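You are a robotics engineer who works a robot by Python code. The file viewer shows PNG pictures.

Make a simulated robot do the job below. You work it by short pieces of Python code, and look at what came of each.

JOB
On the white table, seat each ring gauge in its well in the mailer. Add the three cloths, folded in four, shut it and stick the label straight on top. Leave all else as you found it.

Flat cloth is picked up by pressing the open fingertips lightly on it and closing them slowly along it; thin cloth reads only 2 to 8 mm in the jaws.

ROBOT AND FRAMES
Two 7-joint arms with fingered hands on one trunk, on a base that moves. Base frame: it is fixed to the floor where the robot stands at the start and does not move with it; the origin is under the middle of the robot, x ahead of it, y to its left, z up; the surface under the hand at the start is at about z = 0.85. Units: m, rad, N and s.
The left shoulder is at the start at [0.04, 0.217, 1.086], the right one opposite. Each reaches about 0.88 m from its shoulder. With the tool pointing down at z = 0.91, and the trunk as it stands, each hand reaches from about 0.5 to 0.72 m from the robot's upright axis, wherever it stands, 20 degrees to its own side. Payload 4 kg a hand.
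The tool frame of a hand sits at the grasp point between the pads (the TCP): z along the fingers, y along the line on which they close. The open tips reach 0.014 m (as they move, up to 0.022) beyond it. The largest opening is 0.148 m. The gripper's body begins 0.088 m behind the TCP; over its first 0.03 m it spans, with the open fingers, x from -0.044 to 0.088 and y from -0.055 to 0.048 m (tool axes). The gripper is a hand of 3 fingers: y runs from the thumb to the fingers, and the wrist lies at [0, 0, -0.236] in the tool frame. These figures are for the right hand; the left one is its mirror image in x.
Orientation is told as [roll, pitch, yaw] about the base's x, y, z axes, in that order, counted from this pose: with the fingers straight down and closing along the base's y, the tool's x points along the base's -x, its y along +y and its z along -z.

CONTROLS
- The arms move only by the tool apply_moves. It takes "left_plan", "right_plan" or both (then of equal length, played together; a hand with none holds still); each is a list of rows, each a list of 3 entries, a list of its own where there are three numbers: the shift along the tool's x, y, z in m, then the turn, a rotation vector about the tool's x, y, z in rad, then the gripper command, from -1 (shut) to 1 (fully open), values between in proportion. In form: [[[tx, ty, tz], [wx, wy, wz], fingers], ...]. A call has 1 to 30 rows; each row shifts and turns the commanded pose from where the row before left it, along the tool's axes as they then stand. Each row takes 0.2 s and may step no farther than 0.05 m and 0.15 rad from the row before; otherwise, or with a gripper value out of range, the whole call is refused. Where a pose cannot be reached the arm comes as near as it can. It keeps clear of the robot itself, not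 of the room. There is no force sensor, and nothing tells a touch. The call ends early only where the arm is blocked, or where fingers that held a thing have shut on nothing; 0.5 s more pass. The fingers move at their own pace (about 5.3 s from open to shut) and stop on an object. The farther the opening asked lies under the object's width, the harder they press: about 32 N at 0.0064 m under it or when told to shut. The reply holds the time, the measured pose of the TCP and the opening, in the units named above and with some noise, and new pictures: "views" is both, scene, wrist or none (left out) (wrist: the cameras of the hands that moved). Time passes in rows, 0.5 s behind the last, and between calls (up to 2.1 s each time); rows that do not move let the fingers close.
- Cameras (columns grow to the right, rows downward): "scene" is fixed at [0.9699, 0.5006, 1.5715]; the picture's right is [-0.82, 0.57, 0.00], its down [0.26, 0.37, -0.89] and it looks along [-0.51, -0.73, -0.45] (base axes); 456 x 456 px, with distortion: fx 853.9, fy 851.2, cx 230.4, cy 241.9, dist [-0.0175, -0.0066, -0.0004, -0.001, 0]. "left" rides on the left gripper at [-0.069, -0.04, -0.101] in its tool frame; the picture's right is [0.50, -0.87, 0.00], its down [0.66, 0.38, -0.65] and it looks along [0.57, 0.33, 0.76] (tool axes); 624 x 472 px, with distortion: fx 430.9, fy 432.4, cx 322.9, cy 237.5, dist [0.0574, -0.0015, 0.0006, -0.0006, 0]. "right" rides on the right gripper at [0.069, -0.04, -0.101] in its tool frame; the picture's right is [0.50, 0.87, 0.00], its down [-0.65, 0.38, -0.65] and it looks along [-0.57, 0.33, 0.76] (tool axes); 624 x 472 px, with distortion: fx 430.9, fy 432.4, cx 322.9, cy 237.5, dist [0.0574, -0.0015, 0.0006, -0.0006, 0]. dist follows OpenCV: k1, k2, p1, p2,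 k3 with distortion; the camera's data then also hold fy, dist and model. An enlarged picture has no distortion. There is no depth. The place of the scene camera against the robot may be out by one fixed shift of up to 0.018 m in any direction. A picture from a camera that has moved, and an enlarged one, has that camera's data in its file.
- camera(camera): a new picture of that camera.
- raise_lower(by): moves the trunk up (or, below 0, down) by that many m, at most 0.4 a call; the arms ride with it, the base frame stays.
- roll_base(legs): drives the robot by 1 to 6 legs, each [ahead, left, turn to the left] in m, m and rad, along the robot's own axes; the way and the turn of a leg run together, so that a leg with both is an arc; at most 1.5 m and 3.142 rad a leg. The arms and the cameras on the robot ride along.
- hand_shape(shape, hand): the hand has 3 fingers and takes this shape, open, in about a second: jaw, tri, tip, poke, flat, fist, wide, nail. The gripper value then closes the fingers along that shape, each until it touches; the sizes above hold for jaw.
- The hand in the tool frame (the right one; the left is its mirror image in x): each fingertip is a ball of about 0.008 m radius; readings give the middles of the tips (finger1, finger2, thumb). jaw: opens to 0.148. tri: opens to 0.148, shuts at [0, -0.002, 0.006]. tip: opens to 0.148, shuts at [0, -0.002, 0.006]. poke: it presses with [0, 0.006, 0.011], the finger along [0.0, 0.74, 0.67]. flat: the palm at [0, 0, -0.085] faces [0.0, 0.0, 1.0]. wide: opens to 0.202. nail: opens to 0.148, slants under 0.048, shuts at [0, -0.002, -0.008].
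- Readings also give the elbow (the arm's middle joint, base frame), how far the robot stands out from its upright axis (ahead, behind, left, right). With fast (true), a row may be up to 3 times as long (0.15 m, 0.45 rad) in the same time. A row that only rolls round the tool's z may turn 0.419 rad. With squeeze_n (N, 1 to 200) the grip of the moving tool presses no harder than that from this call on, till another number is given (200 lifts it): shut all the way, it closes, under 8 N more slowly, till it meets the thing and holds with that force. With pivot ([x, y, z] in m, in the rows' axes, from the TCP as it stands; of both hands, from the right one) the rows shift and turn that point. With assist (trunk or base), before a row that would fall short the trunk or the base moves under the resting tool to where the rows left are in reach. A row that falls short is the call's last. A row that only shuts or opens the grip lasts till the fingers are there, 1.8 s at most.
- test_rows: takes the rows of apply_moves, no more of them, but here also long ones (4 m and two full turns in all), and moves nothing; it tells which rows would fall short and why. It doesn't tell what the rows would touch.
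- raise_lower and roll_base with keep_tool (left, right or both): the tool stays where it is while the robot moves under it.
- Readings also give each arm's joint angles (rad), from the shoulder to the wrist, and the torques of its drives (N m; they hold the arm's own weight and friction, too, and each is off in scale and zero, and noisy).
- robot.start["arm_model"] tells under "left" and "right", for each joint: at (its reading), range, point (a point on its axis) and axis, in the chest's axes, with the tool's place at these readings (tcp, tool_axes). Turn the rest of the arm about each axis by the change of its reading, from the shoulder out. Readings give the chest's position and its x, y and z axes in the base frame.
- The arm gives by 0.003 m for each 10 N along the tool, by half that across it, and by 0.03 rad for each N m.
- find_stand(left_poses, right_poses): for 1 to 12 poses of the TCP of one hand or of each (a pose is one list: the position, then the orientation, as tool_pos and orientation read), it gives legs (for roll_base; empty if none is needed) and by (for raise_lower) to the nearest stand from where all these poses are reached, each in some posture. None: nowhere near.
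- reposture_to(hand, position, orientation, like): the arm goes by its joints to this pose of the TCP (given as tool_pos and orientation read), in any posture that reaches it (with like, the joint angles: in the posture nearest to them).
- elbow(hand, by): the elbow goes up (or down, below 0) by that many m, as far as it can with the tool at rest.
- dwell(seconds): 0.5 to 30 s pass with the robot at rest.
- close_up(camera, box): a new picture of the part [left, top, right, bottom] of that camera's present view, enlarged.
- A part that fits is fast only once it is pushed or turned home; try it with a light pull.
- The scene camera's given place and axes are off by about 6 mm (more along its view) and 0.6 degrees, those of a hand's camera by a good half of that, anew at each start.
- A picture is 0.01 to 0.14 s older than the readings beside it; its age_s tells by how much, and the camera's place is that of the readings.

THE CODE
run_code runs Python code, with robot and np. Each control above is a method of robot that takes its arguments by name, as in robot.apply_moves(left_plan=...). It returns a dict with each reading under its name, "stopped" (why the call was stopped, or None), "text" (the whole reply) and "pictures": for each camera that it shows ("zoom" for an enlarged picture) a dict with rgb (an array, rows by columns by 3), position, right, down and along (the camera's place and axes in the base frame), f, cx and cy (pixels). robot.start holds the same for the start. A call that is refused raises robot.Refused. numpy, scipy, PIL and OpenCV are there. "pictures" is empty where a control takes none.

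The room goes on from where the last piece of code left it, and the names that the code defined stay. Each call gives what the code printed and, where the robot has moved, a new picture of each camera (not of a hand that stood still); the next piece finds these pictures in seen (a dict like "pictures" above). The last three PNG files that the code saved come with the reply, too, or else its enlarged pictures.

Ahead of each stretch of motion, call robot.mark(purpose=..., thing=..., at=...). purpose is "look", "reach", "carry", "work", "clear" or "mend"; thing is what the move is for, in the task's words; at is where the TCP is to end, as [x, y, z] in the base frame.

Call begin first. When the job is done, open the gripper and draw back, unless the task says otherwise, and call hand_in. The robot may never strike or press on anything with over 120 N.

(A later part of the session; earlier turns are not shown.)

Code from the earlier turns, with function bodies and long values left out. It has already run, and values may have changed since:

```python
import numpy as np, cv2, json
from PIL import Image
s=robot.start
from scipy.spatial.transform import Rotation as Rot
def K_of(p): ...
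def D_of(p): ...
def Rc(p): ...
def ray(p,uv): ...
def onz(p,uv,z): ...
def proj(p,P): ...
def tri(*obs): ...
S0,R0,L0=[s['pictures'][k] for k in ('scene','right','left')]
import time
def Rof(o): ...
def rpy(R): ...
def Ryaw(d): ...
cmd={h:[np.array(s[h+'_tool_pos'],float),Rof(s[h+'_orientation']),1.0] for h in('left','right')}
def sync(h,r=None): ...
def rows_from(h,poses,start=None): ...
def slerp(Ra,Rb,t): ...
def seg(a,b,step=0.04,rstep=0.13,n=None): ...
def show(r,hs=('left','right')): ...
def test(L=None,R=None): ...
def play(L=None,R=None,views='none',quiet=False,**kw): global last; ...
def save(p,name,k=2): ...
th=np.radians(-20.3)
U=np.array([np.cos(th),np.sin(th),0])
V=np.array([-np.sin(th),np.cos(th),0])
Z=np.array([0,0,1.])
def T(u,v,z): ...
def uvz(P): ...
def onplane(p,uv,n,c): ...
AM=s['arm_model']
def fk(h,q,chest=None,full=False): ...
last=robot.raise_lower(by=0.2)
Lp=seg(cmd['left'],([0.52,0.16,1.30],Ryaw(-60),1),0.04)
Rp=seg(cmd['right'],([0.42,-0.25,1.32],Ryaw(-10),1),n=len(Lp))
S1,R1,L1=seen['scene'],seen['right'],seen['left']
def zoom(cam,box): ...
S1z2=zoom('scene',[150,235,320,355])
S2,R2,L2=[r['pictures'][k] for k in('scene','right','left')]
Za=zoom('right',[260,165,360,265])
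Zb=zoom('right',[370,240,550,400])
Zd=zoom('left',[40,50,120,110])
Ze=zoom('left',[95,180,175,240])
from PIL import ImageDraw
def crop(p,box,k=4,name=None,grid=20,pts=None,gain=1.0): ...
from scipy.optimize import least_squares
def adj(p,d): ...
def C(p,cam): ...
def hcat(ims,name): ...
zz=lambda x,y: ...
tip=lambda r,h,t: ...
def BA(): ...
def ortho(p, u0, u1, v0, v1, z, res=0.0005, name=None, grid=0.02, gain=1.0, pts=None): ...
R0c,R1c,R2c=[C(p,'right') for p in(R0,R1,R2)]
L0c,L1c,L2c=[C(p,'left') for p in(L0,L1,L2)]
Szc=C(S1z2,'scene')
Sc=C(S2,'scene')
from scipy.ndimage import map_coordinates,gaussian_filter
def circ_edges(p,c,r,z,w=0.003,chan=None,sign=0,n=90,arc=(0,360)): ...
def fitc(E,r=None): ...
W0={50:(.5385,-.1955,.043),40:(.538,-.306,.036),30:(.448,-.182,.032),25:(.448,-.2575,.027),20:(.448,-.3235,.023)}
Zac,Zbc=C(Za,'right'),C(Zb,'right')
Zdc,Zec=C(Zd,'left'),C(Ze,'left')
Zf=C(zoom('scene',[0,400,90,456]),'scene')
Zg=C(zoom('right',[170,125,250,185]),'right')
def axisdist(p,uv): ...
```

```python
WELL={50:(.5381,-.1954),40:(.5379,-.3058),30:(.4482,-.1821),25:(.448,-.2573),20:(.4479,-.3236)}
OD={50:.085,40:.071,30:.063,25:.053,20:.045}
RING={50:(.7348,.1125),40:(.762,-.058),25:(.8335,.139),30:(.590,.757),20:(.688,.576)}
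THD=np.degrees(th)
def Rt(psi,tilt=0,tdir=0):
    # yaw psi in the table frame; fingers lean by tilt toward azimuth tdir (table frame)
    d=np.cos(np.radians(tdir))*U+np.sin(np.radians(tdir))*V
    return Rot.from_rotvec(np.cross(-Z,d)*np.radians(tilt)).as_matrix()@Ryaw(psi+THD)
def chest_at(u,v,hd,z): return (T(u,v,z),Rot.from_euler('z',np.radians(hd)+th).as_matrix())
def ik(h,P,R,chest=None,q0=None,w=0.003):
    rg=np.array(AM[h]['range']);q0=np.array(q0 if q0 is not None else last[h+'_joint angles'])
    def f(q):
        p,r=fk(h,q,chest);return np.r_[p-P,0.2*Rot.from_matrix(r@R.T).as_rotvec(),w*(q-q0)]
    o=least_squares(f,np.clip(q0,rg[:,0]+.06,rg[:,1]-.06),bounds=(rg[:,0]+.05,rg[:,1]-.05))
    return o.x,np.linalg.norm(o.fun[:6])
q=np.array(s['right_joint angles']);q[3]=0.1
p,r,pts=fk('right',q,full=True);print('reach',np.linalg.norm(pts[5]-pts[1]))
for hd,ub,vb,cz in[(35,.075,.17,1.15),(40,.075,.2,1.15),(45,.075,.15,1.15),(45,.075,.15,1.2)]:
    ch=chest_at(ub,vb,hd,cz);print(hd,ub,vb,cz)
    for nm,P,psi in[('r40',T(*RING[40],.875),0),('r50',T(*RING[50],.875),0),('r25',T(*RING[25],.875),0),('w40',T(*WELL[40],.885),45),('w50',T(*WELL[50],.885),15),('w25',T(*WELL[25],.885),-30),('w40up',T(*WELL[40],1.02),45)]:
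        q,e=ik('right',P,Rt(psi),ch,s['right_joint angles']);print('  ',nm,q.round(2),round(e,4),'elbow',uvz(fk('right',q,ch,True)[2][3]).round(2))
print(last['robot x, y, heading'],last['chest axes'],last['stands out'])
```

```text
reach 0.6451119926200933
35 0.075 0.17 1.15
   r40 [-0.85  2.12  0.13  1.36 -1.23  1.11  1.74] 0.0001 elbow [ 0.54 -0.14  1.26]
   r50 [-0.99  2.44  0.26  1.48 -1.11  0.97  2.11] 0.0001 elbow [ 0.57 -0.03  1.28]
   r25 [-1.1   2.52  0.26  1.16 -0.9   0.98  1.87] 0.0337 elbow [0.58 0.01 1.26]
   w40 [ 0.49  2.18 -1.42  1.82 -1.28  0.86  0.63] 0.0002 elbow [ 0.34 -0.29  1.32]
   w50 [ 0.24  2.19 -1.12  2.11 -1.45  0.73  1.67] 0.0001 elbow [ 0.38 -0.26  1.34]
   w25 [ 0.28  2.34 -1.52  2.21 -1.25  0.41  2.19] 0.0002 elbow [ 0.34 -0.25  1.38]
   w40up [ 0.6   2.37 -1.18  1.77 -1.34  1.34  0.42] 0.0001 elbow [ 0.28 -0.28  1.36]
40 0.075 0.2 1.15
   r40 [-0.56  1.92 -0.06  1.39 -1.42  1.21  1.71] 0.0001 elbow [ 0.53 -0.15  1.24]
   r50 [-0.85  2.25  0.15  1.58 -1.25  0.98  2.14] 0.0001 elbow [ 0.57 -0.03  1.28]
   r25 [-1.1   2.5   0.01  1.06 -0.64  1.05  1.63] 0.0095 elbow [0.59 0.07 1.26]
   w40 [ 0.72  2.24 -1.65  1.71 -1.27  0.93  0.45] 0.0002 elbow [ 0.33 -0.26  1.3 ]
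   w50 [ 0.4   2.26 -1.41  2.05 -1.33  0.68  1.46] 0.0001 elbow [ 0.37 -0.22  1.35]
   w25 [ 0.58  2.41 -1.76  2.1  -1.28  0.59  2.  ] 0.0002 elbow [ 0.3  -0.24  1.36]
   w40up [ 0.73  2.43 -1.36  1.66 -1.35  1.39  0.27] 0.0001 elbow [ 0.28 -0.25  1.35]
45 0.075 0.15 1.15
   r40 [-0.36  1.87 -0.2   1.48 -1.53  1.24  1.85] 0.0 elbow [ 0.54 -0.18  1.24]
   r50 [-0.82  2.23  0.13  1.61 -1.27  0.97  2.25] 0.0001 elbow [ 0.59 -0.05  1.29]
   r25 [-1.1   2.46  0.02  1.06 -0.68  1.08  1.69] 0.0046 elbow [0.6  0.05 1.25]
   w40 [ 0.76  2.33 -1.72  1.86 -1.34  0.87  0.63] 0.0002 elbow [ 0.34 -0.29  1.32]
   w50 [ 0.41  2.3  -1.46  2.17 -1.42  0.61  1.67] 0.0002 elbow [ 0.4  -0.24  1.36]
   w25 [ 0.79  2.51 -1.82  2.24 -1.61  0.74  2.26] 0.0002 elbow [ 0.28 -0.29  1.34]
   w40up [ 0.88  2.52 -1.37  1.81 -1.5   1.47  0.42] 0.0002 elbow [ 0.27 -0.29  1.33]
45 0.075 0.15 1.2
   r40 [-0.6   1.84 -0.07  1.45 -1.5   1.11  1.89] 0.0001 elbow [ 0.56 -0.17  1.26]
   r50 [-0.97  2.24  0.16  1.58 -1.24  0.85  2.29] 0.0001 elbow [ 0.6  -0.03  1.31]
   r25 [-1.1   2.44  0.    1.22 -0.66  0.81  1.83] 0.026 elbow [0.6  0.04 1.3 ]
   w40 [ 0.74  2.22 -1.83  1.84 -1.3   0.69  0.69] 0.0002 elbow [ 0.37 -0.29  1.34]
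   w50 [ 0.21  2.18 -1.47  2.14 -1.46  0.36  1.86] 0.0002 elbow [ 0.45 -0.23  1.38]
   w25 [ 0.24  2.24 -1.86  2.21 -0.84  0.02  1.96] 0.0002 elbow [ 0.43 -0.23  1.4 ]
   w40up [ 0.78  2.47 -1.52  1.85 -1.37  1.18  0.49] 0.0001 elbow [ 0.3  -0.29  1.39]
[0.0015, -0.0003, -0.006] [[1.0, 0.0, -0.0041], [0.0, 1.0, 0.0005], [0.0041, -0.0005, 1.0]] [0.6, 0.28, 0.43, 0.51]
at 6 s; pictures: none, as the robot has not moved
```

```python
AX={h:[np.array(a)/np.linalg.norm(a) for a in AM[h]['axis']] for h in AM};PP={h:np.array(AM[h]['point']) for h in AM};RG={h:np.array(AM[h]['range']) for h in AM}
def rodr(a,t):
    K=np.array([[0,-a[2],a[1]],[a[2],0,-a[0]],[-a[1],a[0],0]]);return np.eye(3)+np.sin(t)*K+(1-np.cos(t))*K@K
def fkj(h,q,ch):
    R=ch[1].copy();t=ch[0].copy();pts=[];ax=[]
    for i in range(7):
        a=AX[h][i];p=PP[h][i];pts.append(R@p+t);ax.append(R@a)
        Ri=rodr(a,q[i]-AM[h]['at'][i]);t=R@(p-Ri@p)+t;R=R@Ri
    P=R@np.array(AM[h]['tcp'])+t;RR=R@np.array(AM[h]['tool_axes']).T
    pts=np.array(pts);ax=np.array(ax)
    return P,RR,pts,np.r_[np.cross(ax,P-pts).T,ax.T]
def track(h,poses,q,ch,k=0.0):
    q=np.array(q,float);out=[];lo,hi=RG[h].T
    for (P,R,g) in poses:
        for it in range(25):
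            p,r,pts,J=fkj(h,q,ch);e=np.r_[P-p,Rot.from_matrix(R@r.T).as_rotvec()]
            if np.linalg.norm(e)<2e-4:break
            W=np.ones(7)
            for _ in range(3):
                JW=J*W;dq=W*(J.T@np.linalg.solve(JW@J.T+1e-4*np.eye(6),e))
                bad=((q+dq>hi-.04)|(q+dq<lo+.04))&(W>0)
                if not bad.any():break
                W[bad]=0
            q=np.clip(q+dq*min(1,.15/np.abs(dq).max()),lo+.04,hi-.04)
        out.append((q.copy(),float(np.linalg.norm(e[:3])+.2*np.linalg.norm(e[3:])),pts,p,r))
    return out
def chest_now(): return (np.array(last['chest position']),np.array(last['chest axes']).T)
print(track('right',Rp,[-0.077,2.229,-0.073,1.906,-1.396,1.466,1.381],chest_now())[-1][0],last['right_joint angles'])
print(track('left',Lp,[1.969,0.122,-1.581,1.532,-1.831,1.986,-0.803],chest_now())[-1][0],last['left_joint angles'])
print(last['left_elbow'],last['right_elbow'],fkj('left',last['left_joint angles'],chest_now())[2],fkj('right',last['right_joint angles'],chest_now())[2])
# lid outline
print(uvz(onplane(R2c,[(157.7,137.5),(151,134),(123,178),(100,188),(50,172),(267.7,178.7),(275.5,136),(224,51),(162,133)],U,0.5995)))
print(uvz(onplane(R1c,[(380.5,422.5),(435.8,417),(420.5,342),(50,208),(62,213),(170,38),(100,0)],U,0.5995)))
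pts=fkj('right',s['right_joint angles'],(np.array(s['chest position']),np.array(s['chest axes']).T))[2]
ptl=fkj('left',s['left_joint angles'],(np.array(s['chest position']),np.array(s['chest axes']).T))[2]
crop(S0,(100,0,456,456),3,'a',pts=proj(Sc,np.r_[pts,ptl,[s['right_tool_pos']],[s['left_tool_pos']]]),grid=0)
```

```text
[-0.4303  2.524   0.7216  1.738  -1.2934  1.7853  1.8712] [-0.483, 2.473, 0.859, 1.752, -1.398, 1.888, 1.908]
[ 2.2012  0.4458 -1.8482  1.3466 -1.756   2.1208 -2.4875] [2.218, 0.463, -1.847, 1.379, -1.752, 2.122, -2.473]
[0.316, 0.3539, 1.485] [0.197, -0.425, 1.543] [[0.0412 0.148  1.2863]
 [0.0412 0.2182 1.2862]
 [0.1194 0.2671 1.3452]
 [0.3172 0.3557 1.4841]
 [0.3917 0.3063 1.5127]
 [0.5115 0.1629 1.5399]
 [0.5118 0.1629 1.4849]] [[ 0.0412 -0.1448  1.2868]
 [ 0.0412 -0.215   1.2868]
 [ 0.0811 -0.2827  1.3631]
 [ 0.1983 -0.4231  1.5443]
 [ 0.2772 -0.3763  1.564 ]
 [ 0.4127 -0.2448  1.5609]
 [ 0.413  -0.245   1.5059]]
[[ 0.5995 -0.1331  1.1506]
 [ 0.5995 -0.1377  1.1515]
 [ 0.5995 -0.1378  1.206 ]
 [ 0.5995 -0.1446  1.223 ]
 [ 0.5995 -0.1671  1.2304]
 [ 0.5995 -0.0446  1.1124]
 [ 0.5995 -0.0442  1.0362]
 [ 0.5995 -0.1207  0.9461]
 [ 0.5995 -0.1323  1.143 ]]
[[ 0.5995 -0.1341  1.1507]
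 [ 0.5995 -0.0442  1.1115]
 [ 0.5995 -0.0427  1.0355]
 [ 0.5995 -0.3686  1.1505]
 [ 0.5995 -0.3642  1.1494]
 [ 0.5995 -0.3747  0.9471]
 [ 0.5995 -0.416   0.9832]]
at 6 s; pictures: a.png
```

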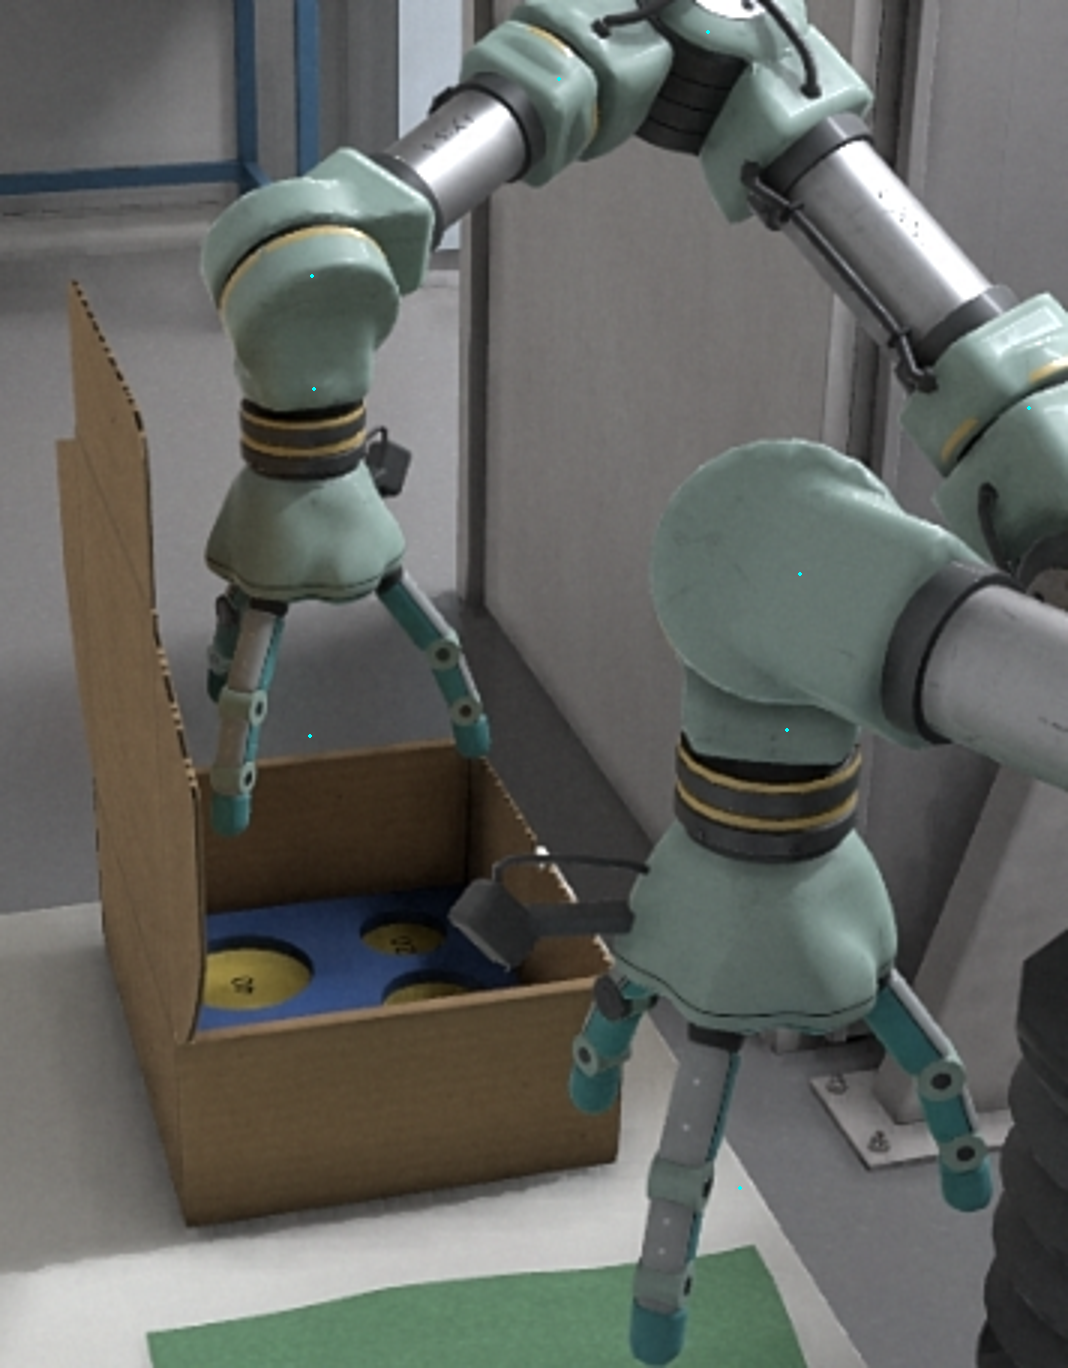

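```python
from matplotlib.path import Path as MP
lidpoly=np.array([(-.125,.95),(-.044,1.036),(-.044,1.112),(-.133,1.15),(-.138,1.206),(-.15,1.23),(-.352,1.23),(-.364,1.206),(-.368,1.15),(-.457,1.112),(-.457,1.036),(-.376,.95)])
g=np.array([(v,z) for v in np.arange(-.46,-.04,.006) for z in np.arange(.95,1.235,.006)]);g=g[MP(lidpoly).contains_points(g)]
LID=np.array([T(.596,v,z) for v,z in g])
def dseg(P,a,b):
    ab=b-a;t=np.clip((P-a)@ab/(ab@ab+1e-12),0,1);return np.linalg.norm(P-a-t[:,None]*ab,axis=1).min()
def caps(h,pts,p,R,w=0.148):
    sx=1 if h=='right' else -1;tl=lambda x,y,z:p+R@np.array([x*sx,y,z]);r=w/2+.008
    c=[('upper',pts[1],pts[3],.06),('elbow',pts[3],pts[3],.075),('fore1',pts[3],pts[4],.058),('fore',pts[4],pts[5],.04),('wrist',pts[5],pts[5],.053),('neck',pts[5],tl(0,0,-.11),.035),('palm',tl(0,0,-.10),tl(0,0,-.10),.05),('cam',tl(.04,-.02,-.115),tl(.075,-.043,-.108),.02)]
    for a in(30,150,270):
        ca,sa=np.cos(np.radians(a)),np.sin(np.radians(a));c.append(('fing',tl(.035*ca,.035*sa,-.08),tl(r*ca,r*sa,0.006),.011))
    return c
def clear(h,tr,obs,w=0.148):
    best=(9,)
    for i,(q,e,pts,p,R) in enumerate(tr):
        for nm,a,b,r in caps(h,pts,p,R,w):
            d=dseg(obs,a,b)-r
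            if d<best[0]:best=(round(float(d),3),nm,i)
    return best
def chain(start,*wp,step=.04,rstep=.13):
    out=[];a=start
    for b in wp:
        b=(np.array(b[0],float),b[1],b[2]);out+=seg(a,b,step,rstep);a=b
    return out
def moved(pose,ch0,ch1):
    Rr=ch1[1]@ch0[1].T;return (ch1[0]+Rr@(pose[0]-ch0[0]),Rr@pose[1],pose[2])
res=[]
for hd in(30,45,60):
  for vb in(.15,.25,.33):
    for cz in(1.14,1.2,1.286):
        ub=.34-.035-(0.15*np.cos(np.radians(hd))+.1*np.sin(np.radians(hd))+.055)
        ch=chest_at(ub,vb,hd,cz);a=moved(cmd['right'],chest_now(),ch);q=last['right_joint angles'];o=[]
        for k,psi,psw in[(40,30,45),(50,15,15),(25,0,-30)]:
            P1=chain(a,(T(.6,.12,1.02),Rt(psi),1),(T(*RING[k],.95),Rt(psi),1),(T(*RING[k],.875),Rt(psi),1),step=.06,rstep=.2)
            t1=track('right',P1,q,ch)
            P2=chain(P1[-1],(T(*RING[k],.95),Rt(psi),1),(T(.55,.08,1.02),Rt(psi),1),(T(.48,-.1,1.02),Rt(psw),1),(T(*WELL[k],1.0),Rt(psw),1),step=.06,rstep=.2)
            t2=track('right',P2,t1[-1][0],ch)
            o.append((k,round(max(x[1] for x in t1+t2),3),clear('right',t1[-4:],LID,.1)[:2],clear('right',t2[-2:],LID,.07)[:2]))
            a=(T(.48,-.1,1.02),Rt(psw),1);q=t2[-1][0]
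        print(hd,round(ub,3),vb,cz,o)
```

```text
Traceback (most recent call last):
  File "code16", line 2, in <module>
    from matplotlib.path import Path as MP
ModuleNotFoundError: No module named 'matplotlib'
at 6 s; pictures: none, as the robot has not moved
```

```python
lidpoly=np.array([(-.125,.95),(-.044,1.036),(-.044,1.112),(-.133,1.15),(-.138,1.206),(-.15,1.23),(-.352,1.23),(-.364,1.206),(-.368,1.15),(-.457,1.112),(-.457,1.036),(-.376,.95)])
g=np.array([(v,z) for v in np.arange(-.46,-.04,.006) for z in np.arange(.95,1.235,.006) if cv2.pointPolygonTest(lidpoly.astype(np.float32),(float(v),float(z)),False)>=0])
LID=np.array([T(.596,v,z) for v,z in g])
def dseg(P,a,b):
    ab=b-a;t=np.clip((P-a)@ab/(ab@ab+1e-12),0,1);return np.linalg.norm(P-a-t[:,None]*ab,axis=1).min()
def caps(h,pts,p,R,w=0.148):
    sx=1 if h=='right' else -1;tl=lambda x,y,z:p+R@np.array([x*sx,y,z]);r=w/2+.008
    c=[('upper',pts[1],pts[3],.06),('elbow',pts[3],pts[3],.075),('fore1',pts[3],pts[4],.058),('fore',pts[4],pts[5],.04),('wrist',pts[5],pts[5],.053),('neck',pts[5],tl(0,0,-.11),.035),('palm',tl(0,0,-.10),tl(0,0,-.10),.05),('cam',tl(.04,-.02,-.115),tl(.075,-.043,-.108),.02)]
    for a in(30,150,270):
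        ca,sa=np.cos(np.radians(a)),np.sin(np.radians(a));c.append(('fing',tl(.035*ca,.035*sa,-.08),tl(r*ca,r*sa,0.006),.011))
    return c
def clear(h,tr,obs,w=0.148):
    best=(9,)
    for i,(q,e,pts,p,R) in enumerate(tr):
        for nm,a,b,r in caps(h,pts,p,R,w):
            d=dseg(obs,a,b)-r
            if d<best[0]:best=(round(float(d),3),nm,i)
    return best
def chain(start,*wp,step=.04,rstep=.13):
    out=[];a=start
    for b in wp:
        b=(np.array(b[0],float),b[1],b[2]);out+=seg(a,b,step,rstep);a=b
    return out
def moved(pose,ch0,ch1):
    Rr=ch1[1]@ch0[1].T;return (ch1[0]+Rr@(pose[0]-ch0[0]),Rr@pose[1],pose[2])
t0=time.time()
for hd in(30,45,60):
  for vb in(.15,.25,.33):
    for cz in(1.14,1.22):
        ub=.34-.035-(0.15*np.cos(np.radians(hd))+.1*np.sin(np.radians(hd))+.055)
        ch=chest_at(ub,vb,hd,cz);a=moved(cmd['right'],chest_now(),ch);q=last['right_joint angles'];o=[]
        for k,psi,psw in[(40,30,45),(50,15,15),(25,0,-30)]:
            P1=chain(a,(T(.6,.12,1.02),Rt(psi),1),(T(*RING[k],.95),Rt(psi),1),(T(*RING[k],.875),Rt(psi),1),step=.06,rstep=.2)
            t1=track('right',P1,q,ch)
            P2=chain(P1[-1],(T(*RING[k],.95),Rt(psi),1),(T(.55,.08,1.02),Rt(psi),1),(T(.48,-.1,1.02),Rt(psw),1),(T(*WELL[k],1.0),Rt(psw),1),step=.06,rstep=.2)
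            t2=track('right',P2,t1[-1][0],ch)
            o.append((k,round(max(x[1] for x in t1),3),round(max(x[1] for x in t2[3:]),3),clear('right',t1[-4:],LID,.1)[:2],clear('right',t2[-2:],LID,.07)[:2]))
            a=(T(.48,-.1,1.02),Rt(psw),1);q=t2[-1][0]
        print(hd,round(ub,3),vb,cz,o)
print(time.time()-t0)
```

```text
30 0.07 0.15 1.14 [(40, 0.0, 0.0, (-0.056, 'fore1'), (0.006, 'wrist')), (50, 0.001, 0.0, (0.014, 'elbow'), (0.006, 'wrist')), (25, 0.108, 0.0, (0.039, 'elbow'), (0.083, 'fing'))]
30 0.07 0.15 1.22 [(40, 0.02, 0.0, (-0.005, 'fore1'), (0.006, 'wrist')), (50, 0.085, 0.0, (0.045, 'cam'), (0.006, 'wrist')), (25, 0.159, 0.0, (0.072, 'cam'), (0.083, 'fing'))]
30 0.07 0.25 1.14 [(40, 0.0, 0.0, (-0.04, 'fore1'), (0.006, 'wrist')), (50, 0.0, 0.0, (0.034, 'elbow'), (0.006, 'wrist')), (25, 0.069, 0.0, (0.079, 'elbow'), (0.083, 'fing'))]
30 0.07 0.25 1.22 [(40, 0.017, 0.0, (-0.013, 'fore1'), (0.006, 'wrist')), (50, 0.026, 0.0, (0.085, 'cam'), (0.006, 'wrist')), (25, 0.107, 0.0, (0.12, 'cam'), (0.083, 'fing'))]
30 0.07 0.33 1.14 [(40, 0.0, 0.0, (-0.011, 'fore1'), (0.006, 'wrist')), (50, 0.198, 0.0, (0.085, 'cam'), (0.006, 'wrist')), (25, 0.079, 0.0, (0.132, 'fore1'), (0.084, 'fing'))]
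30 0.07 0.33 1.22 [(40, 0.017, 0.0, (0.019, 'fore1'), (0.006, 'wrist')), (50, 0.205, 0.0, (0.085, 'cam'), (0.006, 'wrist')), (25, 0.089, 0.0, (0.137, 'cam'), (0.083, 'fing'))]
45 0.073 0.15 1.14 [(40, 0.0, 0.336, (-0.057, 'fore1'), (-0.003, 'elbow')), (50, 0.083, 0.233, (-0.035, 'elbow'), (-0.006, 'elbow')), (25, 0.09, 0.004, (0.022, 'elbow'), (0.083, 'fing'))]
45 0.073 0.15 1.22 [(40, 0.0, 0.023, (-0.056, 'fore1'), (0.006, 'wrist')), (50, 0.168, 0.023, (0.085, 'cam'), (0.006, 'wrist')), (25, 0.093, 0.035, (0.106, 'elbow'), (0.068, 'fing'))]
45 0.073 0.25 1.14 [(40, 0.0, 0.0, (-0.053, 'fore1'), (0.006, 'wrist')), (50, 0.195, 0.0, (0.084, 'elbow'), (0.006, 'wrist')), (25, 0.0, 0.049, (-0.054, 'elbow'), (0.057, 'fing'))]
45 0.073 0.25 1.22 [(40, 0.0, 0.278, (-0.049, 'fore1'), (0.037, 'palm')), (50, 0.043, 0.178, (-0.052, 'fore1'), (0.03, 'palm')), (25, 0.043, 0.234, (-0.037, 'elbow'), (0.075, 'fing'))]
45 0.073 0.33 1.14 [(40, 0.0, 0.0, (-0.027, 'fore1'), (0.006, 'wrist')), (50, 0.226, 0.0, (0.085, 'cam'), (0.006, 'wrist')), (25, 0.0, 0.065, (-0.005, 'elbow'), (0.057, 'fing'))]
code15:25: RuntimeWarning: divide by zero encountered in scalar divide
  q=np.clip(q+dq*min(1,.15/np.abs(dq).max()),lo+.04,hi-.04)
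45 0.073 0.33 1.22 [(40, 0.326, 0.542, (0.056, 'elbow'), (0.055, 'elbow')), (50, 0.305, 0.0, (0.025, 'fore1'), (0.006, 'wrist')), (25, 0.143, 0.028, (-0.029, 'fore1'), (0.058, 'fing'))]
60 0.088 0.15 1.14 [(40, 0.0, 0.127, (-0.057, 'fore1'), (-0.025, 'palm')), (50, 0.275, 0.079, (0.085, 'cam'), (-0.044, 'palm')), (25, 0.119, 0.196, (-0.016, 'elbow'), (-0.004, 'fing'))]
60 0.088 0.15 1.22 [(40, 0.0, 0.255, (-0.057, 'fore1'), (0.026, 'palm')), (50, 0.075, 0.166, (-0.067, 'elbow'), (0.01, 'palm')), (25, 0.072, 0.191, (-0.047, 'elbow'), (0.045, 'wrist'))]
60 0.088 0.25 1.14 [(40, 0.0, 0.165, (-0.049, 'fore1'), (-0.041, 'palm')), (50, 0.557, 0.407, (0.005, 'fing'), (0.04, 'fing')), (25, 0.607, 0.483, (0.037, 'fing'), (0.067, 'fing'))]
60 0.088 0.25 1.22 [(40, 0.441, 0.574, (0.049, 'elbow'), (0.047, 'elbow')), (50, 0.33, 0.461, (0.032, 'elbow'), (0.037, 'elbow')), (25, 0.374, 0.525, (0.049, 'elbow'), (0.03, 'elbow'))]
60 0.088 0.33 1.14 [(40, 0.0, 0.168, (-0.034, 'fore1'), (-0.006, 'palm')), (50, 0.453, 0.349, (0.007, 'fing'), (-0.045, 'palm')), (25, 0.355, 0.173, (0.056, 'cam'), (0.036, 'fing'))]
60 0.088 0.33 1.22 [(40, 0.0, 0.335, (0.002, 'fore1'), (0.01, 'palm')), (50, 0.12, 0.22, (-0.01, 'fore1'), (-0.003, 'palm')), (25, 0.12, 0.318, (0.002, 'elbow'), (0.011, 'palm'))]
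3.8442516326904297
at 6 s; pictures: none, as the robot has not moved
```

```python
import warnings;warnings.filterwarnings('ignore')
for hd in(-25,-35,-45):
  for vb in(-.1,-.02,.06):
    for cz in(1.12,1.2,1.286):
        ub=.34-.035-(0.15*np.cos(np.radians(hd))+.1*abs(np.sin(np.radians(hd)))+.055)
        ch=chest_at(ub,vb,hd,cz);a=moved(cmd['left'],chest_now(),ch);q=last['left_joint angles'];o=[]
        for k,psi,psw in[(40,110,165),(50,135,135),(25,120,90)]:
            P1=chain(a,(T(.6,.1,1.02),Rt(psi-30),1),(T(*RING[k],.95),Rt(psi),1),(T(*RING[k],.875),Rt(psi),1),step=.06,rstep=.2)
            t1=track('left',P1,q,ch)
            P2=chain(P1[-1],(T(*RING[k],.95),Rt(psi),1),(T(.55,.08,1.02),Rt(psi),1),(T(.48,-.1,1.02),Rt(psw),1),(T(*WELL[k],1.0),Rt(psw),1),(T(*WELL[k],.88),Rt(psw),1),step=.06,rstep=.2)
            t2=track('left',P2,t1[-1][0],ch)
            o.append((k,round(max(x[1] for x in t1),3),round(max(x[1] for x in t2[3:]),3),clear('left',t1[-3:],LID,.1)[:2],clear('left',t2[-3:],LID,.07)[:2]))
            a=(T(.48,-.1,1.02),Rt(psw),1);q=t2[-1][0]
        print(hd,round(ub,3),vb,cz,o)
```

```text
-25 0.072 -0.1 1.12 [(40, 0.0, 0.0, (0.079, 'fore'), (-0.026, 'fore1')), (50, 0.0, 0.0, (0.158, 'wrist'), (-0.016, 'fore1')), (25, 0.0, 0.0, (0.13, 'elbow'), (-0.005, 'elbow'))]
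-25 0.072 -0.1 1.2 [(40, 0.0, 0.0, (0.078, 'fore'), (-0.021, 'fore1')), (50, 0.0, 0.0, (0.158, 'wrist'), (-0.006, 'fore1')), (25, 0.0, 0.0, (0.108, 'elbow'), (0.006, 'fore1'))]
-25 0.072 -0.1 1.286 [(40, 0.0, 0.0, (0.073, 'fore'), (-0.013, 'fore1')), (50, 0.204, 0.0, (0.158, 'wrist'), (0.003, 'fore')), (25, 0.018, 0.0, (0.122, 'elbow'), (0.013, 'fore1'))]
-25 0.072 -0.02 1.12 [(40, 0.0, 0.0, (0.081, 'fore'), (-0.001, 'fore1')), (50, 0.0, 0.0, (0.158, 'wrist'), (-0.012, 'fore1')), (25, 0.0, 0.0, (0.17, 'elbow'), (0.014, 'elbow'))]
-25 0.072 -0.02 1.2 [(40, 0.0, 0.0, (0.078, 'fore'), (0.003, 'fore1')), (50, 0.202, 0.0, (0.158, 'wrist'), (0.005, 'wrist')), (25, 0.0, 0.0, (0.15, 'elbow'), (0.043, 'fore1'))]
-25 0.072 -0.02 1.286 [(40, 0.0, 0.0, (0.066, 'fore1'), (0.005, 'wrist')), (50, 0.223, 0.0, (0.158, 'wrist'), (0.005, 'wrist')), (25, 0.016, 0.0, (0.155, 'elbow'), (0.04, 'fore1'))]
-25 0.072 0.06 1.12 [(40, 0.0, 0.051, (0.062, 'fore1'), (0.009, 'wrist')), (50, 0.428, 0.0, (0.158, 'wrist'), (0.005, 'wrist')), (25, 0.002, 0.0, (0.149, 'elbow'), (0.084, 'fore1'))]
-25 0.072 0.06 1.2 [(40, 0.001, 0.037, (0.04, 'fore1'), (0.009, 'wrist')), (50, 0.539, 0.0, (0.158, 'wrist'), (0.005, 'wrist')), (25, 0.006, 0.0, (0.166, 'elbow'), (0.051, 'fore1'))]
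-25 0.072 0.06 1.286 [(40, 0.018, 0.049, (0.052, 'fore'), (0.011, 'wrist')), (50, 0.449, 0.0, (0.158, 'wrist'), (0.005, 'wrist')), (25, 0.024, 0.0, (0.188, 'elbow'), (0.076, 'fore1'))]
-35 0.07 -0.1 1.12 [(40, 0.0, 0.0, (0.089, 'fore'), (-0.048, 'fore1')), (50, 0.0, 0.0, (0.158, 'wrist'), (-0.015, 'fore')), (25, 0.0, 0.0, (0.174, 'elbow'), (-0.005, 'fore1'))]
-35 0.07 -0.1 1.2 [(40, 0.0, 0.0, (0.091, 'fore'), (-0.046, 'fore1')), (50, 0.179, 0.0, (0.158, 'wrist'), (-0.004, 'fore')), (25, 0.0, 0.0, (0.166, 'elbow'), (-0.006, 'fore1'))]
-35 0.07 -0.1 1.286 [(40, 0.0, 0.0, (0.09, 'fore'), (-0.037, 'fore1')), (50, 0.204, 0.0, (0.158, 'wrist'), (-0.007, 'fore')), (25, 0.0, 0.0, (0.139, 'elbow'), (-0.009, 'fore1'))]
-35 0.07 -0.02 1.12 [(40, 0.0, 0.0, (0.095, 'fore'), (-0.029, 'fore1')), (50, 0.0, 0.0, (0.158, 'wrist'), (-0.024, 'fore1')), (25, 0.0, 0.0, (0.216, 'elbow'), (-0.012, 'elbow'))]
-35 0.07 -0.02 1.2 [(40, 0.0, 0.0, (0.094, 'fore'), (-0.025, 'fore1')), (50, 0.203, 0.0, (0.158, 'wrist'), (-0.0, 'fore')), (25, 0.0, 0.0, (0.204, 'elbow'), (0.014, 'fore1'))]
-35 0.07 -0.02 1.286 [(40, 0.0, 0.0, (0.09, 'fore'), (-0.016, 'fore1')), (50, 0.225, 0.0, (0.158, 'wrist'), (-0.002, 'fore')), (25, 0.0, 0.0, (0.183, 'elbow'), (0.013, 'fore1'))]
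-35 0.07 0.06 1.12 [(40, 0.0, 0.0, (0.093, 'fore'), (0.005, 'wrist')), (50, 0.204, 0.0, (0.158, 'wrist'), (0.005, 'wrist')), (25, 0.0, 0.0, (0.227, 'elbow'), (0.055, 'fore1'))]
-35 0.07 0.06 1.2 [(40, 0.0, 0.0, (0.091, 'fore'), (0.005, 'wrist')), (50, 0.631, 0.0, (0.158, 'wrist'), (-0.012, 'fore1')), (25, 0.0, 0.0, (0.235, 'elbow'), (0.022, 'fore1'))]
-35 0.07 0.06 1.286 [(40, 0.0, 0.0, (0.081, 'fore'), (0.005, 'wrist')), (50, 0.65, 0.513, (0.109, 'fore1'), (0.005, 'fore')), (25, 0.0, 0.0, (0.204, 'elbow'), (0.04, 'fore1'))]
-45 0.073 -0.1 1.12 [(40, 0.634, 0.543, (0.175, 'elbow'), (0.003, 'fore1')), (50, 0.624, 0.552, (-0.034, 'elbow'), (0.0, 'elbow')), (25, 0.736, 0.645, (0.077, 'elbow'), (0.174, 'elbow'))]
-45 0.073 -0.1 1.2 [(40, 0.627, 0.515, (0.15, 'elbow'), (-0.038, 'fore1')), (50, 0.622, 0.507, (-0.073, 'elbow'), (-0.038, 'elbow')), (25, 0.702, 0.617, (0.022, 'elbow'), (0.151, 'elbow'))]
-45 0.073 -0.1 1.286 [(40, 0.633, 0.539, (0.111, 'elbow'), (-0.036, 'fore1')), (50, 0.637, 0.497, (-0.047, 'elbow'), (-0.009, 'elbow')), (25, 0.62, 0.525, (0.014, 'elbow'), (0.239, 'fore1'))]
-45 0.073 -0.02 1.12 [(40, 0.626, 0.56, (0.283, 'elbow'), (0.062, 'elbow')), (50, 0.601, 0.509, (-0.062, 'elbow'), (0.026, 'elbow')), (25, 0.713, 0.627, (0.087, 'elbow'), (0.149, 'elbow'))]
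-45 0.073 -0.02 1.2 [(40, 0.573, 0.491, (0.153, 'elbow'), (0.063, 'fore1')), (50, 0.565, 0.468, (-0.05, 'elbow'), (0.03, 'fore1')), (25, 0.625, 0.52, (0.095, 'elbow'), (0.212, 'elbow'))]
-45 0.073 -0.02 1.286 [(40, 0.612, 0.52, (0.192, 'elbow'), (-0.009, 'fore1')), (50, 0.564, 0.317, (0.004, 'fore1'), (0.016, 'fore1')), (25, 0.595, 0.5, (0.049, 'elbow'), (0.175, 'elbow'))]
-45 0.073 0.06 1.12 [(40, 0.571, 0.466, (0.053, 'fing'), (0.102, 'fore1')), (50, 0.514, 0.438, (0.028, 'elbow'), (0.025, 'elbow')), (25, 0.641, 0.535, (0.053, 'elbow'), (0.089, 'elbow'))]
-45 0.073 0.06 1.2 [(40, 0.609, 0.49, (0.209, 'elbow'), (0.112, 'fore1')), (50, 0.484, 0.401, (0.041, 'elbow'), (0.077, 'elbow')), (25, 0.643, 0.527, (0.06, 'elbow'), (0.072, 'elbow'))]
-45 0.073 0.06 1.286 [(40, 0.605, 0.503, (0.216, 'elbow'), (0.036, 'fore1')), (50, 0.459, 0.362, (0.083, 'fore1'), (0.075, 'elbow')), (25, 0.682, 0.557, (0.176, 'elbow'), (0.153, 'elbow'))]
at 6 s; pictures: none, as the robot has not moved
```

```python
def smooth(start,wps,step=.04,rstep=.13,blend=.04):
    # polyline through waypoints (P,psi-or-R,g) with rounded corners and eased ends
    W=[start]+[(np.array(w[0],float),w[1],w[2]) for w in wps];D=[]
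    for a,b in zip(W[:-1],W[1:]): D+=seg(a,b,step/8,rstep/8)
    D=[start]+D;n=len(D);P=np.array([d[0] for d in D]);k=max(0,int(blend/(step/8)))
    P2=P.copy()
    for i in range(n):
        m=min(k,i,n-1-i)
        if m>0:P2[i]=P[i-m:i+m+1].mean(0)
    N=max(1,int(np.ceil((n-1)/8*1.12)));out=[]
    for j in range(1,N+1):
        t=j/N
        if N>=5: t=t-0.25*np.sin(2*np.pi*t)/(2*np.pi)
        x=t*(n-1);i=min(int(x),n-2);f=x-i
        out.append((P2[i]*(1-f)+P2[i+1]*f,slerp(D[i][1],D[i+1][1],f),D[i+1][2]))
    return out
def report(h,P,q,ch,w=.1,every=3,obs=None):
    tr=track(h,P,q,ch)
    for i in list(range(0,len(tr),every))+[len(tr)-1]:
        print(i,uvz(P[i][0]).round(3),tr[i][0].round(2),'e',round(tr[i][1],3),'elb',uvz(tr[i][2][3]).round(2),clear(h,tr[i:i+1],LID if obs is None else obs,w)[:2])
    return tr[-1][0]
ch=chest_at(.065,.06,-35,1.15);a=moved(cmd['left'],chest_now(),ch);q=last['left_joint angles']
print(uvz(a[0]),np.degrees(rpy(a[1]))-[0,0,THD],uvz(moved(cmd['right'],chest_now(),ch)[0]))
for k,psi,psw in[(40,100,165),(50,135,135),(25,120,90)]:
    print('ring',k)
    P1=smooth(a,[(T(.55,.1,1.04),Rt(psi-(70 if k==40 else 0)),1),(T(*RING[k],.95),Rt(psi),1),(T(*RING[k],.875),Rt(psi),1)])
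    q=report('left',P1,q,ch,every=6)
    P2=smooth(P1[-1],[(T(*RING[k],.95),Rt(psi),1),(T(.6,.08,1.0),Rt(psi),1),(T(.48,-.05,1.02),Rt(psw),1),(T(*WELL[k],1.0),Rt(psw),1),(T(*WELL[k],.88),Rt(psw),1)])
    q=report('left',P2,q,ch,every=6)
    P3=smooth(P2[-1],[(T(*WELL[k],1.0),Rt(psw),1),(T(.48,-.05,1.02),Rt(psw),1)]);q=track('left',P3,q,ch)[-1][0];a=P3[-1]
```

```text
[ 0.5788 -0.1037  1.1663] [  0.1891  -0.1423 -95.0002] [ 0.2616 -0.3821  1.1861]
ring 40
0 [ 0.578 -0.096  1.161] [ 2.2   0.47 -1.84  1.39 -1.76  2.11 -2.38] e 0.0 elb [0.53 0.17 1.34] (-0.004, 'fing')
6 [ 0.57  -0.042  1.128] [ 2.16  0.65 -1.79  1.65 -1.81  2.08 -1.7 ] e 0.0 elb [0.55 0.23 1.32] (0.011, 'cam')
12 [0.56  0.027 1.085] [ 2.1   0.87 -1.74  1.91 -1.88  2.08 -0.89] e 0.0 elb [0.55 0.3  1.28] (0.042, 'fing')
18 [0.563 0.089 1.035] [ 1.99  1.08 -1.7   2.08 -1.99  2.09 -0.07] e 0.0 elb [0.55 0.37 1.23] (0.076, 'fing')
24 [ 0.691 -0.005  0.98 ] [ 1.76  0.78 -1.69  1.45 -2.08  1.97  0.39] e 0.0 elb [0.58 0.25 1.2 ] (0.053, 'palm')
30 [ 0.762 -0.058  0.902] [ 1.57  0.52 -1.65  0.88 -2.1   1.84  0.57] e 0.0 elb [0.58 0.15 1.15] (0.094, 'fore')
31 [ 0.762 -0.058  0.875] [ 1.52  0.51 -1.63  0.87 -2.11  1.79  0.58] e 0.0 elb [0.58 0.15 1.13] (0.09, 'fore')
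0 [ 0.762 -0.058  0.902] [ 1.57  0.52 -1.65  0.88 -2.1   1.84  0.57] e 0.0 elb [0.58 0.15 1.15] (0.094, 'fore')
6 [0.664 0.025 0.98 ] [ 1.74  0.88 -1.63  1.63 -2.13  2.02  0.86] e 0.0 elb [0.58 0.29 1.19] (0.049, 'palm')
12 [0.547 0.023 1.009] [ 1.72  0.9  -1.46  2.05 -2.12  2.16  1.7 ] e 0.0 elb [0.58 0.3  1.19] (0.034, 'palm')
18 [ 0.494 -0.112  1.015] [ 1.65  0.49 -1.36  1.85 -2.24  2.25  2.49] e 0.0 elb [0.58 0.15 1.18] (0.05, 'fing')
24 [ 0.536 -0.3    0.985] [ 1.66 -0.04 -1.49  0.86 -2.26  2.09  2.11] e 0.0 elb [ 0.49 -0.03  1.19] (0.007, 'wrist')
28 [ 0.538 -0.306  0.88 ] [ 1.47 -0.06 -1.48  0.83 -2.32  1.92  2.18] e 0.0 elb [ 0.49 -0.03  1.12] (0.005, 'wrist')
ring 50
0 [ 0.491 -0.027  1.023] [ 1.66  0.71 -1.31  2.1  -2.17  2.28  2.43] e 0.0 elb [0.58 0.23 1.19] (0.057, 'fing')
6 [0.62  0.105 1.006] [ 1.77  1.11 -1.54  1.91 -2.17  2.17  1.45] e 0.0 elb [0.55 0.37 1.19] (0.096, 'fing')
12 [0.735 0.112 0.875] [ 1.48  1.02 -1.57  1.44 -2.17  1.81  1.25] e 0.0 elb [0.57 0.33 1.13] (0.158, 'wrist')
12 [0.735 0.112 0.875] [ 1.48  1.02 -1.57  1.44 -2.17  1.81  1.25] e 0.0 elb [0.57 0.33 1.13] (0.158, 'wrist')
0 [0.735 0.112 0.901] [ 1.54  1.02 -1.58  1.44 -2.18  1.87  1.22] e 0.0 elb [0.57 0.34 1.14] (0.159, 'wrist')
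6 [0.608 0.078 0.996] [ 1.73  1.05 -1.51  1.93 -2.17  2.14  1.55] e 0.0 elb [0.56 0.35 1.18] (0.07, 'fing')
12 [ 0.503 -0.107  1.012] [ 1.69  0.52 -1.42  1.85 -2.17  2.17  1.99] e 0.0 elb [0.58 0.16 1.2 ] (0.042, 'fing')
18 [ 0.538 -0.195  0.906] [ 1.51  0.31 -1.51  1.46 -2.27  1.97  1.9 ] e 0.0 elb [0.56 0.08 1.13] (-0.01, 'fore1')
19 [ 0.538 -0.195  0.88 ] [ 1.46  0.31 -1.52  1.46 -2.3   1.93  1.91] e 0.0 elb [0.56 0.08 1.12] (-0.014, 'fore1')
ring 25
0 [ 0.491 -0.027  1.023] [ 1.71  0.71 -1.37  2.09 -2.11  2.21  1.99] e 0.0 elb [0.58 0.23 1.2 ] (0.058, 'palm')
6 [0.607 0.108 1.022] [ 1.84  1.12 -1.56  1.95 -2.14  2.19  1.21] e 0.0 elb [0.55 0.37 1.2 ] (0.087, 'fing')
12 [0.82  0.137 0.947] [ 1.68  0.86 -1.68  0.9  -2.13  1.94  0.54] e 0.0 elb [0.58 0.28 1.17] (0.239, 'palm')
15 [0.833 0.139 0.875] [ 1.52  0.81 -1.63  0.76 -2.08  1.78  0.53] e 0.0 elb [0.58 0.26 1.13] (0.234, 'elbow')
0 [0.833 0.139 0.901] [ 1.57  0.82 -1.65  0.78 -2.1   1.84  0.51] e 0.0 elb [0.58 0.26 1.15] (0.237, 'elbow')
6 [0.705 0.106 0.978] [ 1.74  1.04 -1.63  1.57 -2.17  2.04  0.98] e 0.0 elb [0.56 0.35 1.19] (0.137, 'palm')
12 [ 0.508 -0.02   1.015] [ 1.76  0.76 -1.47  2.07 -2.06  2.11  1.35] e 0.0 elb [0.58 0.25 1.21] (0.037, 'fing')
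18 [ 0.452 -0.233  1.   ] [ 1.72  0.15 -1.52  1.5  -2.1   2.03  1.29] e 0.0 elb [0.53 0.03 1.21] (0.052, 'fore1')
23 [ 0.448 -0.257  0.88 ] [ 1.5   0.09 -1.59  1.43 -2.22  1.86  1.35] e 0.0 elb [0.52 0.01 1.13] (0.02, 'fore1')
at 6 s; pictures: none, as the robot has not moved
```

```python
def seqtest(ch,q,every=99):
    a=moved(cmd['left'],chest_now(),ch)
    for k,psi,psw in[(40,100,165),(50,135,135),(25,120,90)]:
        P1=smooth(a,[(T(.53,.12,1.15 if k==40 else 1.02),Rt(psi-(70 if k==40 else 0)),1),(T(*RING[k],.95),Rt(psi),1),(T(*RING[k],.875),Rt(psi),1)])
        t1=track('left',P1,q,ch)
        P2=smooth(P1[-1],[(T(*RING[k],.95),Rt(psi),1),(T(.6,.08,1.0),Rt(psi),1),(T(.48,-.05,1.02),Rt(psw),1),(T(*WELL[k],1.0),Rt(psw),1),(T(*WELL[k],.88),Rt(psw),1)])
        t2=track('left',P2,t1[-1][0],ch)
        P3=smooth(P2[-1],[(T(*WELL[k],1.0),Rt(psw),1),(T(.48,-.05,1.02),Rt(psw),1)]);q=track('left',P3,t2[-1][0],ch)[-1][0];a=P3[-1]
        print(k,'err',round(max(x[1] for x in t1+t2),3),t1[-1][0].round(2),clear('left',t1,LID),t2[-1][0].round(2),clear('left',t2,LID,.08),uvz(t2[-1][2][3]).round(2))
for vb in(.05,.08):
  for cz in(1.286,1.24):
    for dq in(0,-.3):
        ch=chest_at(.068,vb,-35,cz);a=moved(cmd['left'],chest_now(),ch)
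        q=np.array(last['left_joint angles']);q[2]+=dq;q[0]-=dq*.5;q=track('left',[a],q,ch)[0][0]
        print(vb,cz,q.round(2));seqtest(ch,q)
```

```text
0.05 1.286 [ 2.2   0.45 -1.85  1.35 -1.75  2.12 -2.49]
40 err 0.0 [ 1.29  0.44 -1.6   0.69 -2.06  1.52  0.6 ] (0.002, 'fing', 23) [ 1.23 -0.1  -1.47  0.68 -2.4   1.68  2.2 ] (0.005, 'wrist', 25) [ 0.46 -0.04  1.17]
50 err 0.0 [ 1.19  0.96 -1.53  1.31 -2.15  1.49  1.33] (0.042, 'fing', 1) [ 1.22  0.3  -1.56  1.36 -2.4   1.7   1.96] (0.001, 'fore1', 19) [0.54 0.08 1.17]
25 err 0.0 [ 1.25  0.69 -1.56  0.48 -1.96  1.5   0.49] (0.061, 'palm', 0) [ 1.27  0.08 -1.68  1.34 -2.33  1.65  1.41] (0.032, 'fore1', 23) [0.51 0.01 1.18]
0.05 1.286 [ 2.26  0.43 -1.97  1.35 -1.63  2.02 -2.48]
40 err 0.0 [ 1.36  0.43 -1.84  0.69 -1.82  1.42  0.63] (0.002, 'fing', 23) [ 1.31 -0.1  -1.71  0.68 -2.11  1.56  2.27] (0.005, 'wrist', 25) [ 0.47 -0.05  1.19]
50 err 0.0 [ 1.38  0.95 -1.86  1.31 -1.94  1.32  1.41] (0.042, 'fing', 1) [ 1.36  0.28 -1.8   1.36 -2.15  1.49  2.09] (0.004, 'fore', 19) [0.55 0.07 1.21]
25 err 0.0 [ 1.32  0.68 -1.86  0.48 -1.66  1.41  0.5 ] (0.061, 'palm', 0) [ 1.4   0.05 -1.9   1.34 -2.07  1.43  1.53] (0.033, 'palm', 11) [ 0.51 -0.    1.22]
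0.05 1.24 [ 2.2   0.45 -1.85  1.35 -1.75  2.12 -2.49]
40 err 0.0 [ 1.37  0.5  -1.62  0.81 -2.08  1.61  0.63] (0.002, 'fing', 23) [ 1.32 -0.05 -1.49  0.81 -2.36  1.76  2.24] (0.005, 'wrist', 25) [ 0.48 -0.03  1.15]
50 err 0.0 [ 1.29  1.   -1.55  1.38 -2.16  1.59  1.32] (0.042, 'fing', 1) [ 1.31  0.32 -1.55  1.43 -2.36  1.78  1.97] (-0.008, 'fore1', 19) [0.55 0.08 1.15]
25 err 0.0 [ 1.33  0.77 -1.58  0.67 -2.02  1.59  0.55] (0.061, 'palm', 0) [ 1.35  0.1  -1.65  1.41 -2.31  1.73  1.41] (0.023, 'fore1', 23) [0.52 0.01 1.16]
0.05 1.24 [ 2.26  0.43 -1.97  1.35 -1.63  2.02 -2.48]
40 err 0.0 [ 1.45  0.49 -1.87  0.81 -1.83  1.48  0.67] (0.002, 'fing', 23) [ 1.41 -0.06 -1.74  0.81 -2.06  1.61  2.32] (0.005, 'wrist', 25) [ 0.49 -0.04  1.18]
50 err 0.0 [ 1.49  0.98 -1.89  1.38 -1.94  1.41  1.4 ] (0.042, 'fing', 1) [ 1.45  0.3  -1.8   1.43 -2.1   1.54  2.1 ] (0.0, 'fore', 19) [0.56 0.07 1.19]
25 err 0.0 [ 1.43  0.76 -1.89  0.67 -1.72  1.47  0.58] (0.061, 'palm', 0) [ 1.49  0.07 -1.87  1.41 -2.03  1.49  1.53] (0.032, 'fore1', 23) [ 0.52 -0.    1.2 ]
0.08 1.286 [ 2.2   0.45 -1.85  1.35 -1.75  2.12 -2.49]
40 err 0.007 [ 1.29  0.31 -1.58  0.47 -2.07  1.54  0.5 ] (0.002, 'fing', 23) [ 1.23 -0.3  -1.26  0.29 -2.55  1.65  2.01] (0.005, 'wrist', 25) [ 0.41 -0.06  1.18]
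50 err 0.0 [ 1.09  0.88 -1.32  1.27 -2.31  1.63  1.29] (0.042, 'fing', 1) [ 1.15  0.2  -1.4   1.23 -2.55  1.82  1.83] (0.005, 'wrist', 18) [0.52 0.08 1.14]
25 err 0.0 [ 1.23  0.59 -1.36  0.38 -2.15  1.56  0.45] (0.061, 'palm', 0) [ 1.2  -0.   -1.54  1.17 -2.47  1.76  1.26] (0.033, 'palm', 11) [0.48 0.02 1.16]
0.08 1.286 [ 2.26  0.43 -1.97  1.35 -1.63  2.02 -2.48]
40 err 0.007 [ 1.34  0.3  -1.82  0.47 -1.81  1.46  0.53] (0.002, 'fing', 23) [ 1.31 -0.3  -1.86  0.29 -1.88  1.52  2.08] (0.005, 'wrist', 25) [ 0.41 -0.06  1.19]
50 err 0.0 [ 1.48  0.85 -2.05  1.27 -1.79  1.22  1.46] (0.042, 'fing', 1) [ 1.44  0.17 -1.95  1.23 -1.94  1.36  2.09] (0.005, 'wrist', 19) [0.54 0.06 1.23]
25 err 0.0 [ 1.34  0.58 -2.04  0.38 -1.48  1.4   0.48] (0.061, 'palm', 0) [ 1.47 -0.07 -2.04  1.17 -1.84  1.3   1.49] (0.033, 'palm', 11) [ 0.49 -0.01  1.24]
0.08 1.24 [ 2.2   0.45 -1.85  1.35 -1.75  2.12 -2.49]
40 err 0.0 [ 1.37  0.39 -1.61  0.66 -2.08  1.62  0.57] (0.002, 'fing', 23) [ 1.33 -0.24 -1.46  0.44 -2.35  1.72  2.07] (0.005, 'wrist', 25) [ 0.43 -0.05  1.16]
50 err 0.0 [ 1.28  0.93 -1.52  1.35 -2.19  1.62  1.34] (0.042, 'fing', 1) [ 1.3   0.23 -1.53  1.3  -2.37  1.79  1.91] (-0.002, 'fore1', 19) [0.54 0.08 1.15]
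25 err 0.0 [ 1.33  0.7  -1.56  0.61 -2.04  1.61  0.56] (0.061, 'palm', 0) [ 1.34  0.01 -1.63  1.25 -2.3   1.73  1.34] (0.033, 'palm', 11) [0.5  0.01 1.16]
0.08 1.24 [ 2.26  0.43 -1.97  1.35 -1.63  2.02 -2.48]
40 err 0.0 [ 1.44  0.38 -1.86  0.66 -1.82  1.51  0.61] (0.002, 'fing', 23) [ 1.38 -0.24 -1.74  0.44 -2.02  1.62  2.12] (0.005, 'wrist', 25) [ 0.44 -0.05  1.17]
50 err 0.0 [ 1.48  0.92 -1.87  1.35 -1.95  1.42  1.42] (0.042, 'fing', 1) [ 1.45  0.22 -1.8   1.3  -2.07  1.55  2.04] (0.005, 'wrist', 19) [0.55 0.07 1.19]
25 err 0.0 [ 1.43  0.69 -1.88  0.61 -1.73  1.49  0.59] (0.061, 'palm', 0) [ 1.48 -0.01 -1.87  1.25 -2.    1.5   1.45] (0.033, 'palm', 11) [0.5 0.  1.2]
at 6 s; pictures: none, as the robot has not moved
```

```python
def base_now():
    A=np.array(last['chest axes']);return np.array(last['robot x, y, heading'][:2]),float(np.arctan2(A[0][1],A[0][0]))
def leg_to(u,v,hd,frm=None):
    p,h=frm or base_now();tgt=T(u,v,0)[:2];dh=np.radians(hd)+th-h
    d=np.array([[np.cos(h),np.sin(h)],[-np.sin(h),np.cos(h)]])@(tgt-p)
    if abs(dh)>1e-4:
        a,b=np.sin(dh)/dh,(1-np.cos(dh))/dh;d=np.linalg.solve([[a,-b],[b,a]],d)
    return [float(d[0]),float(d[1]),float(dh)]
def roll(legs,**kw):
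    global last
    last=robot.roll_base(legs=legs,**kw);sync('left');sync('right')
    p,h=base_now();print('t',last['t'],'stopped',last['stopped'],'base',uvz([*p,0]),'hd',np.degrees(h-th),last['robot x, y, heading'],'chest',uvz(last['chest position']))
    for hh in('left','right'):print(hh,uvz(cmd[hh][0]),np.degrees(rpy(cmd[hh][1]))-[0,0,THD])
    return last
def mark(purpose,thing,at): robot.mark(purpose=purpose,thing=thing,at=[round(float(x),4) for x in at])
G=lambda w:float(np.clip(2*w/0.148-1,-1,1))
mark('reach','ring gauge 40',T(*RING[40],.876))
lg=leg_to(.068,.055,-35);print(lg)
r=roll([lg]);print(r['text'])
```

```text
[0.061288513012298436, 0.0653230815644316, -0.9651670763528641]
t 9.3 stopped None base [0.0678 0.0547 0.    ] hd -35.248724672939595 [0.0826, 0.0278, -0.968] chest [0.0703 0.0517 1.2857]
left [ 0.5816 -0.1114  1.3022] [  0.1146  -0.2865 -95.3229]
right [ 0.2643 -0.3885  1.3225] [ -0.1146   0.     -45.0745]
t: 9.3
left_tool_pos: [0.5068, -0.3063, 1.3022]
left_orientation: [0.002, -0.005, -2.018]
left_grip_width: 0.1479
left_shape: jaw
left_fingertips: [[-0.071, 0.0413, 0.0056], [0.0715, 0.0416, 0.0063], [0.0008, -0.0825, 0.0061]]
left_joint angles: [2.217, 0.468, -1.843, 1.381, -1.749, 2.119, -2.471]
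left_joint torques: [10.14, -0.76, 5.68, -2.91, -0.09, -0.2, 0.06]
left_elbow: [0.553, -0.031, 1.484]
right_tool_pos: [0.1131, -0.4561, 1.3225]
right_orientation: [-0.002, 0.0, -1.141]
right_grip_width: 0.1479
right_shape: jaw
right_fingertips: [[0.0707, 0.0407, 0.0068], [-0.0715, 0.041, 0.006], [0.0006, -0.0821, 0.006]]
right_joint angles: [-0.483, 2.473, 0.859, 1.752, -1.398, 1.888, 1.908]
right_joint torques: [12.98, 6.91, 4.43, -2.4, -0.19, -0.21, -0.47]
right_elbow: [-0.158, -0.375, 1.544]
trunk travel left (down, up): [-0.456, 0.05]
robot x, y, heading: [0.0826, 0.0278, -0.968]
stands out: [0.6, 0.28, 0.43, 0.51]
chest position: [0.0839, 0.0241, 1.2857]
chest axes: [[0.5657, -0.8246, -0.0037], [0.8246, 0.5657, 0.0004], [0.0018, -0.0032, 1.0]]
at 9 s; pictures: scene, right, left
```

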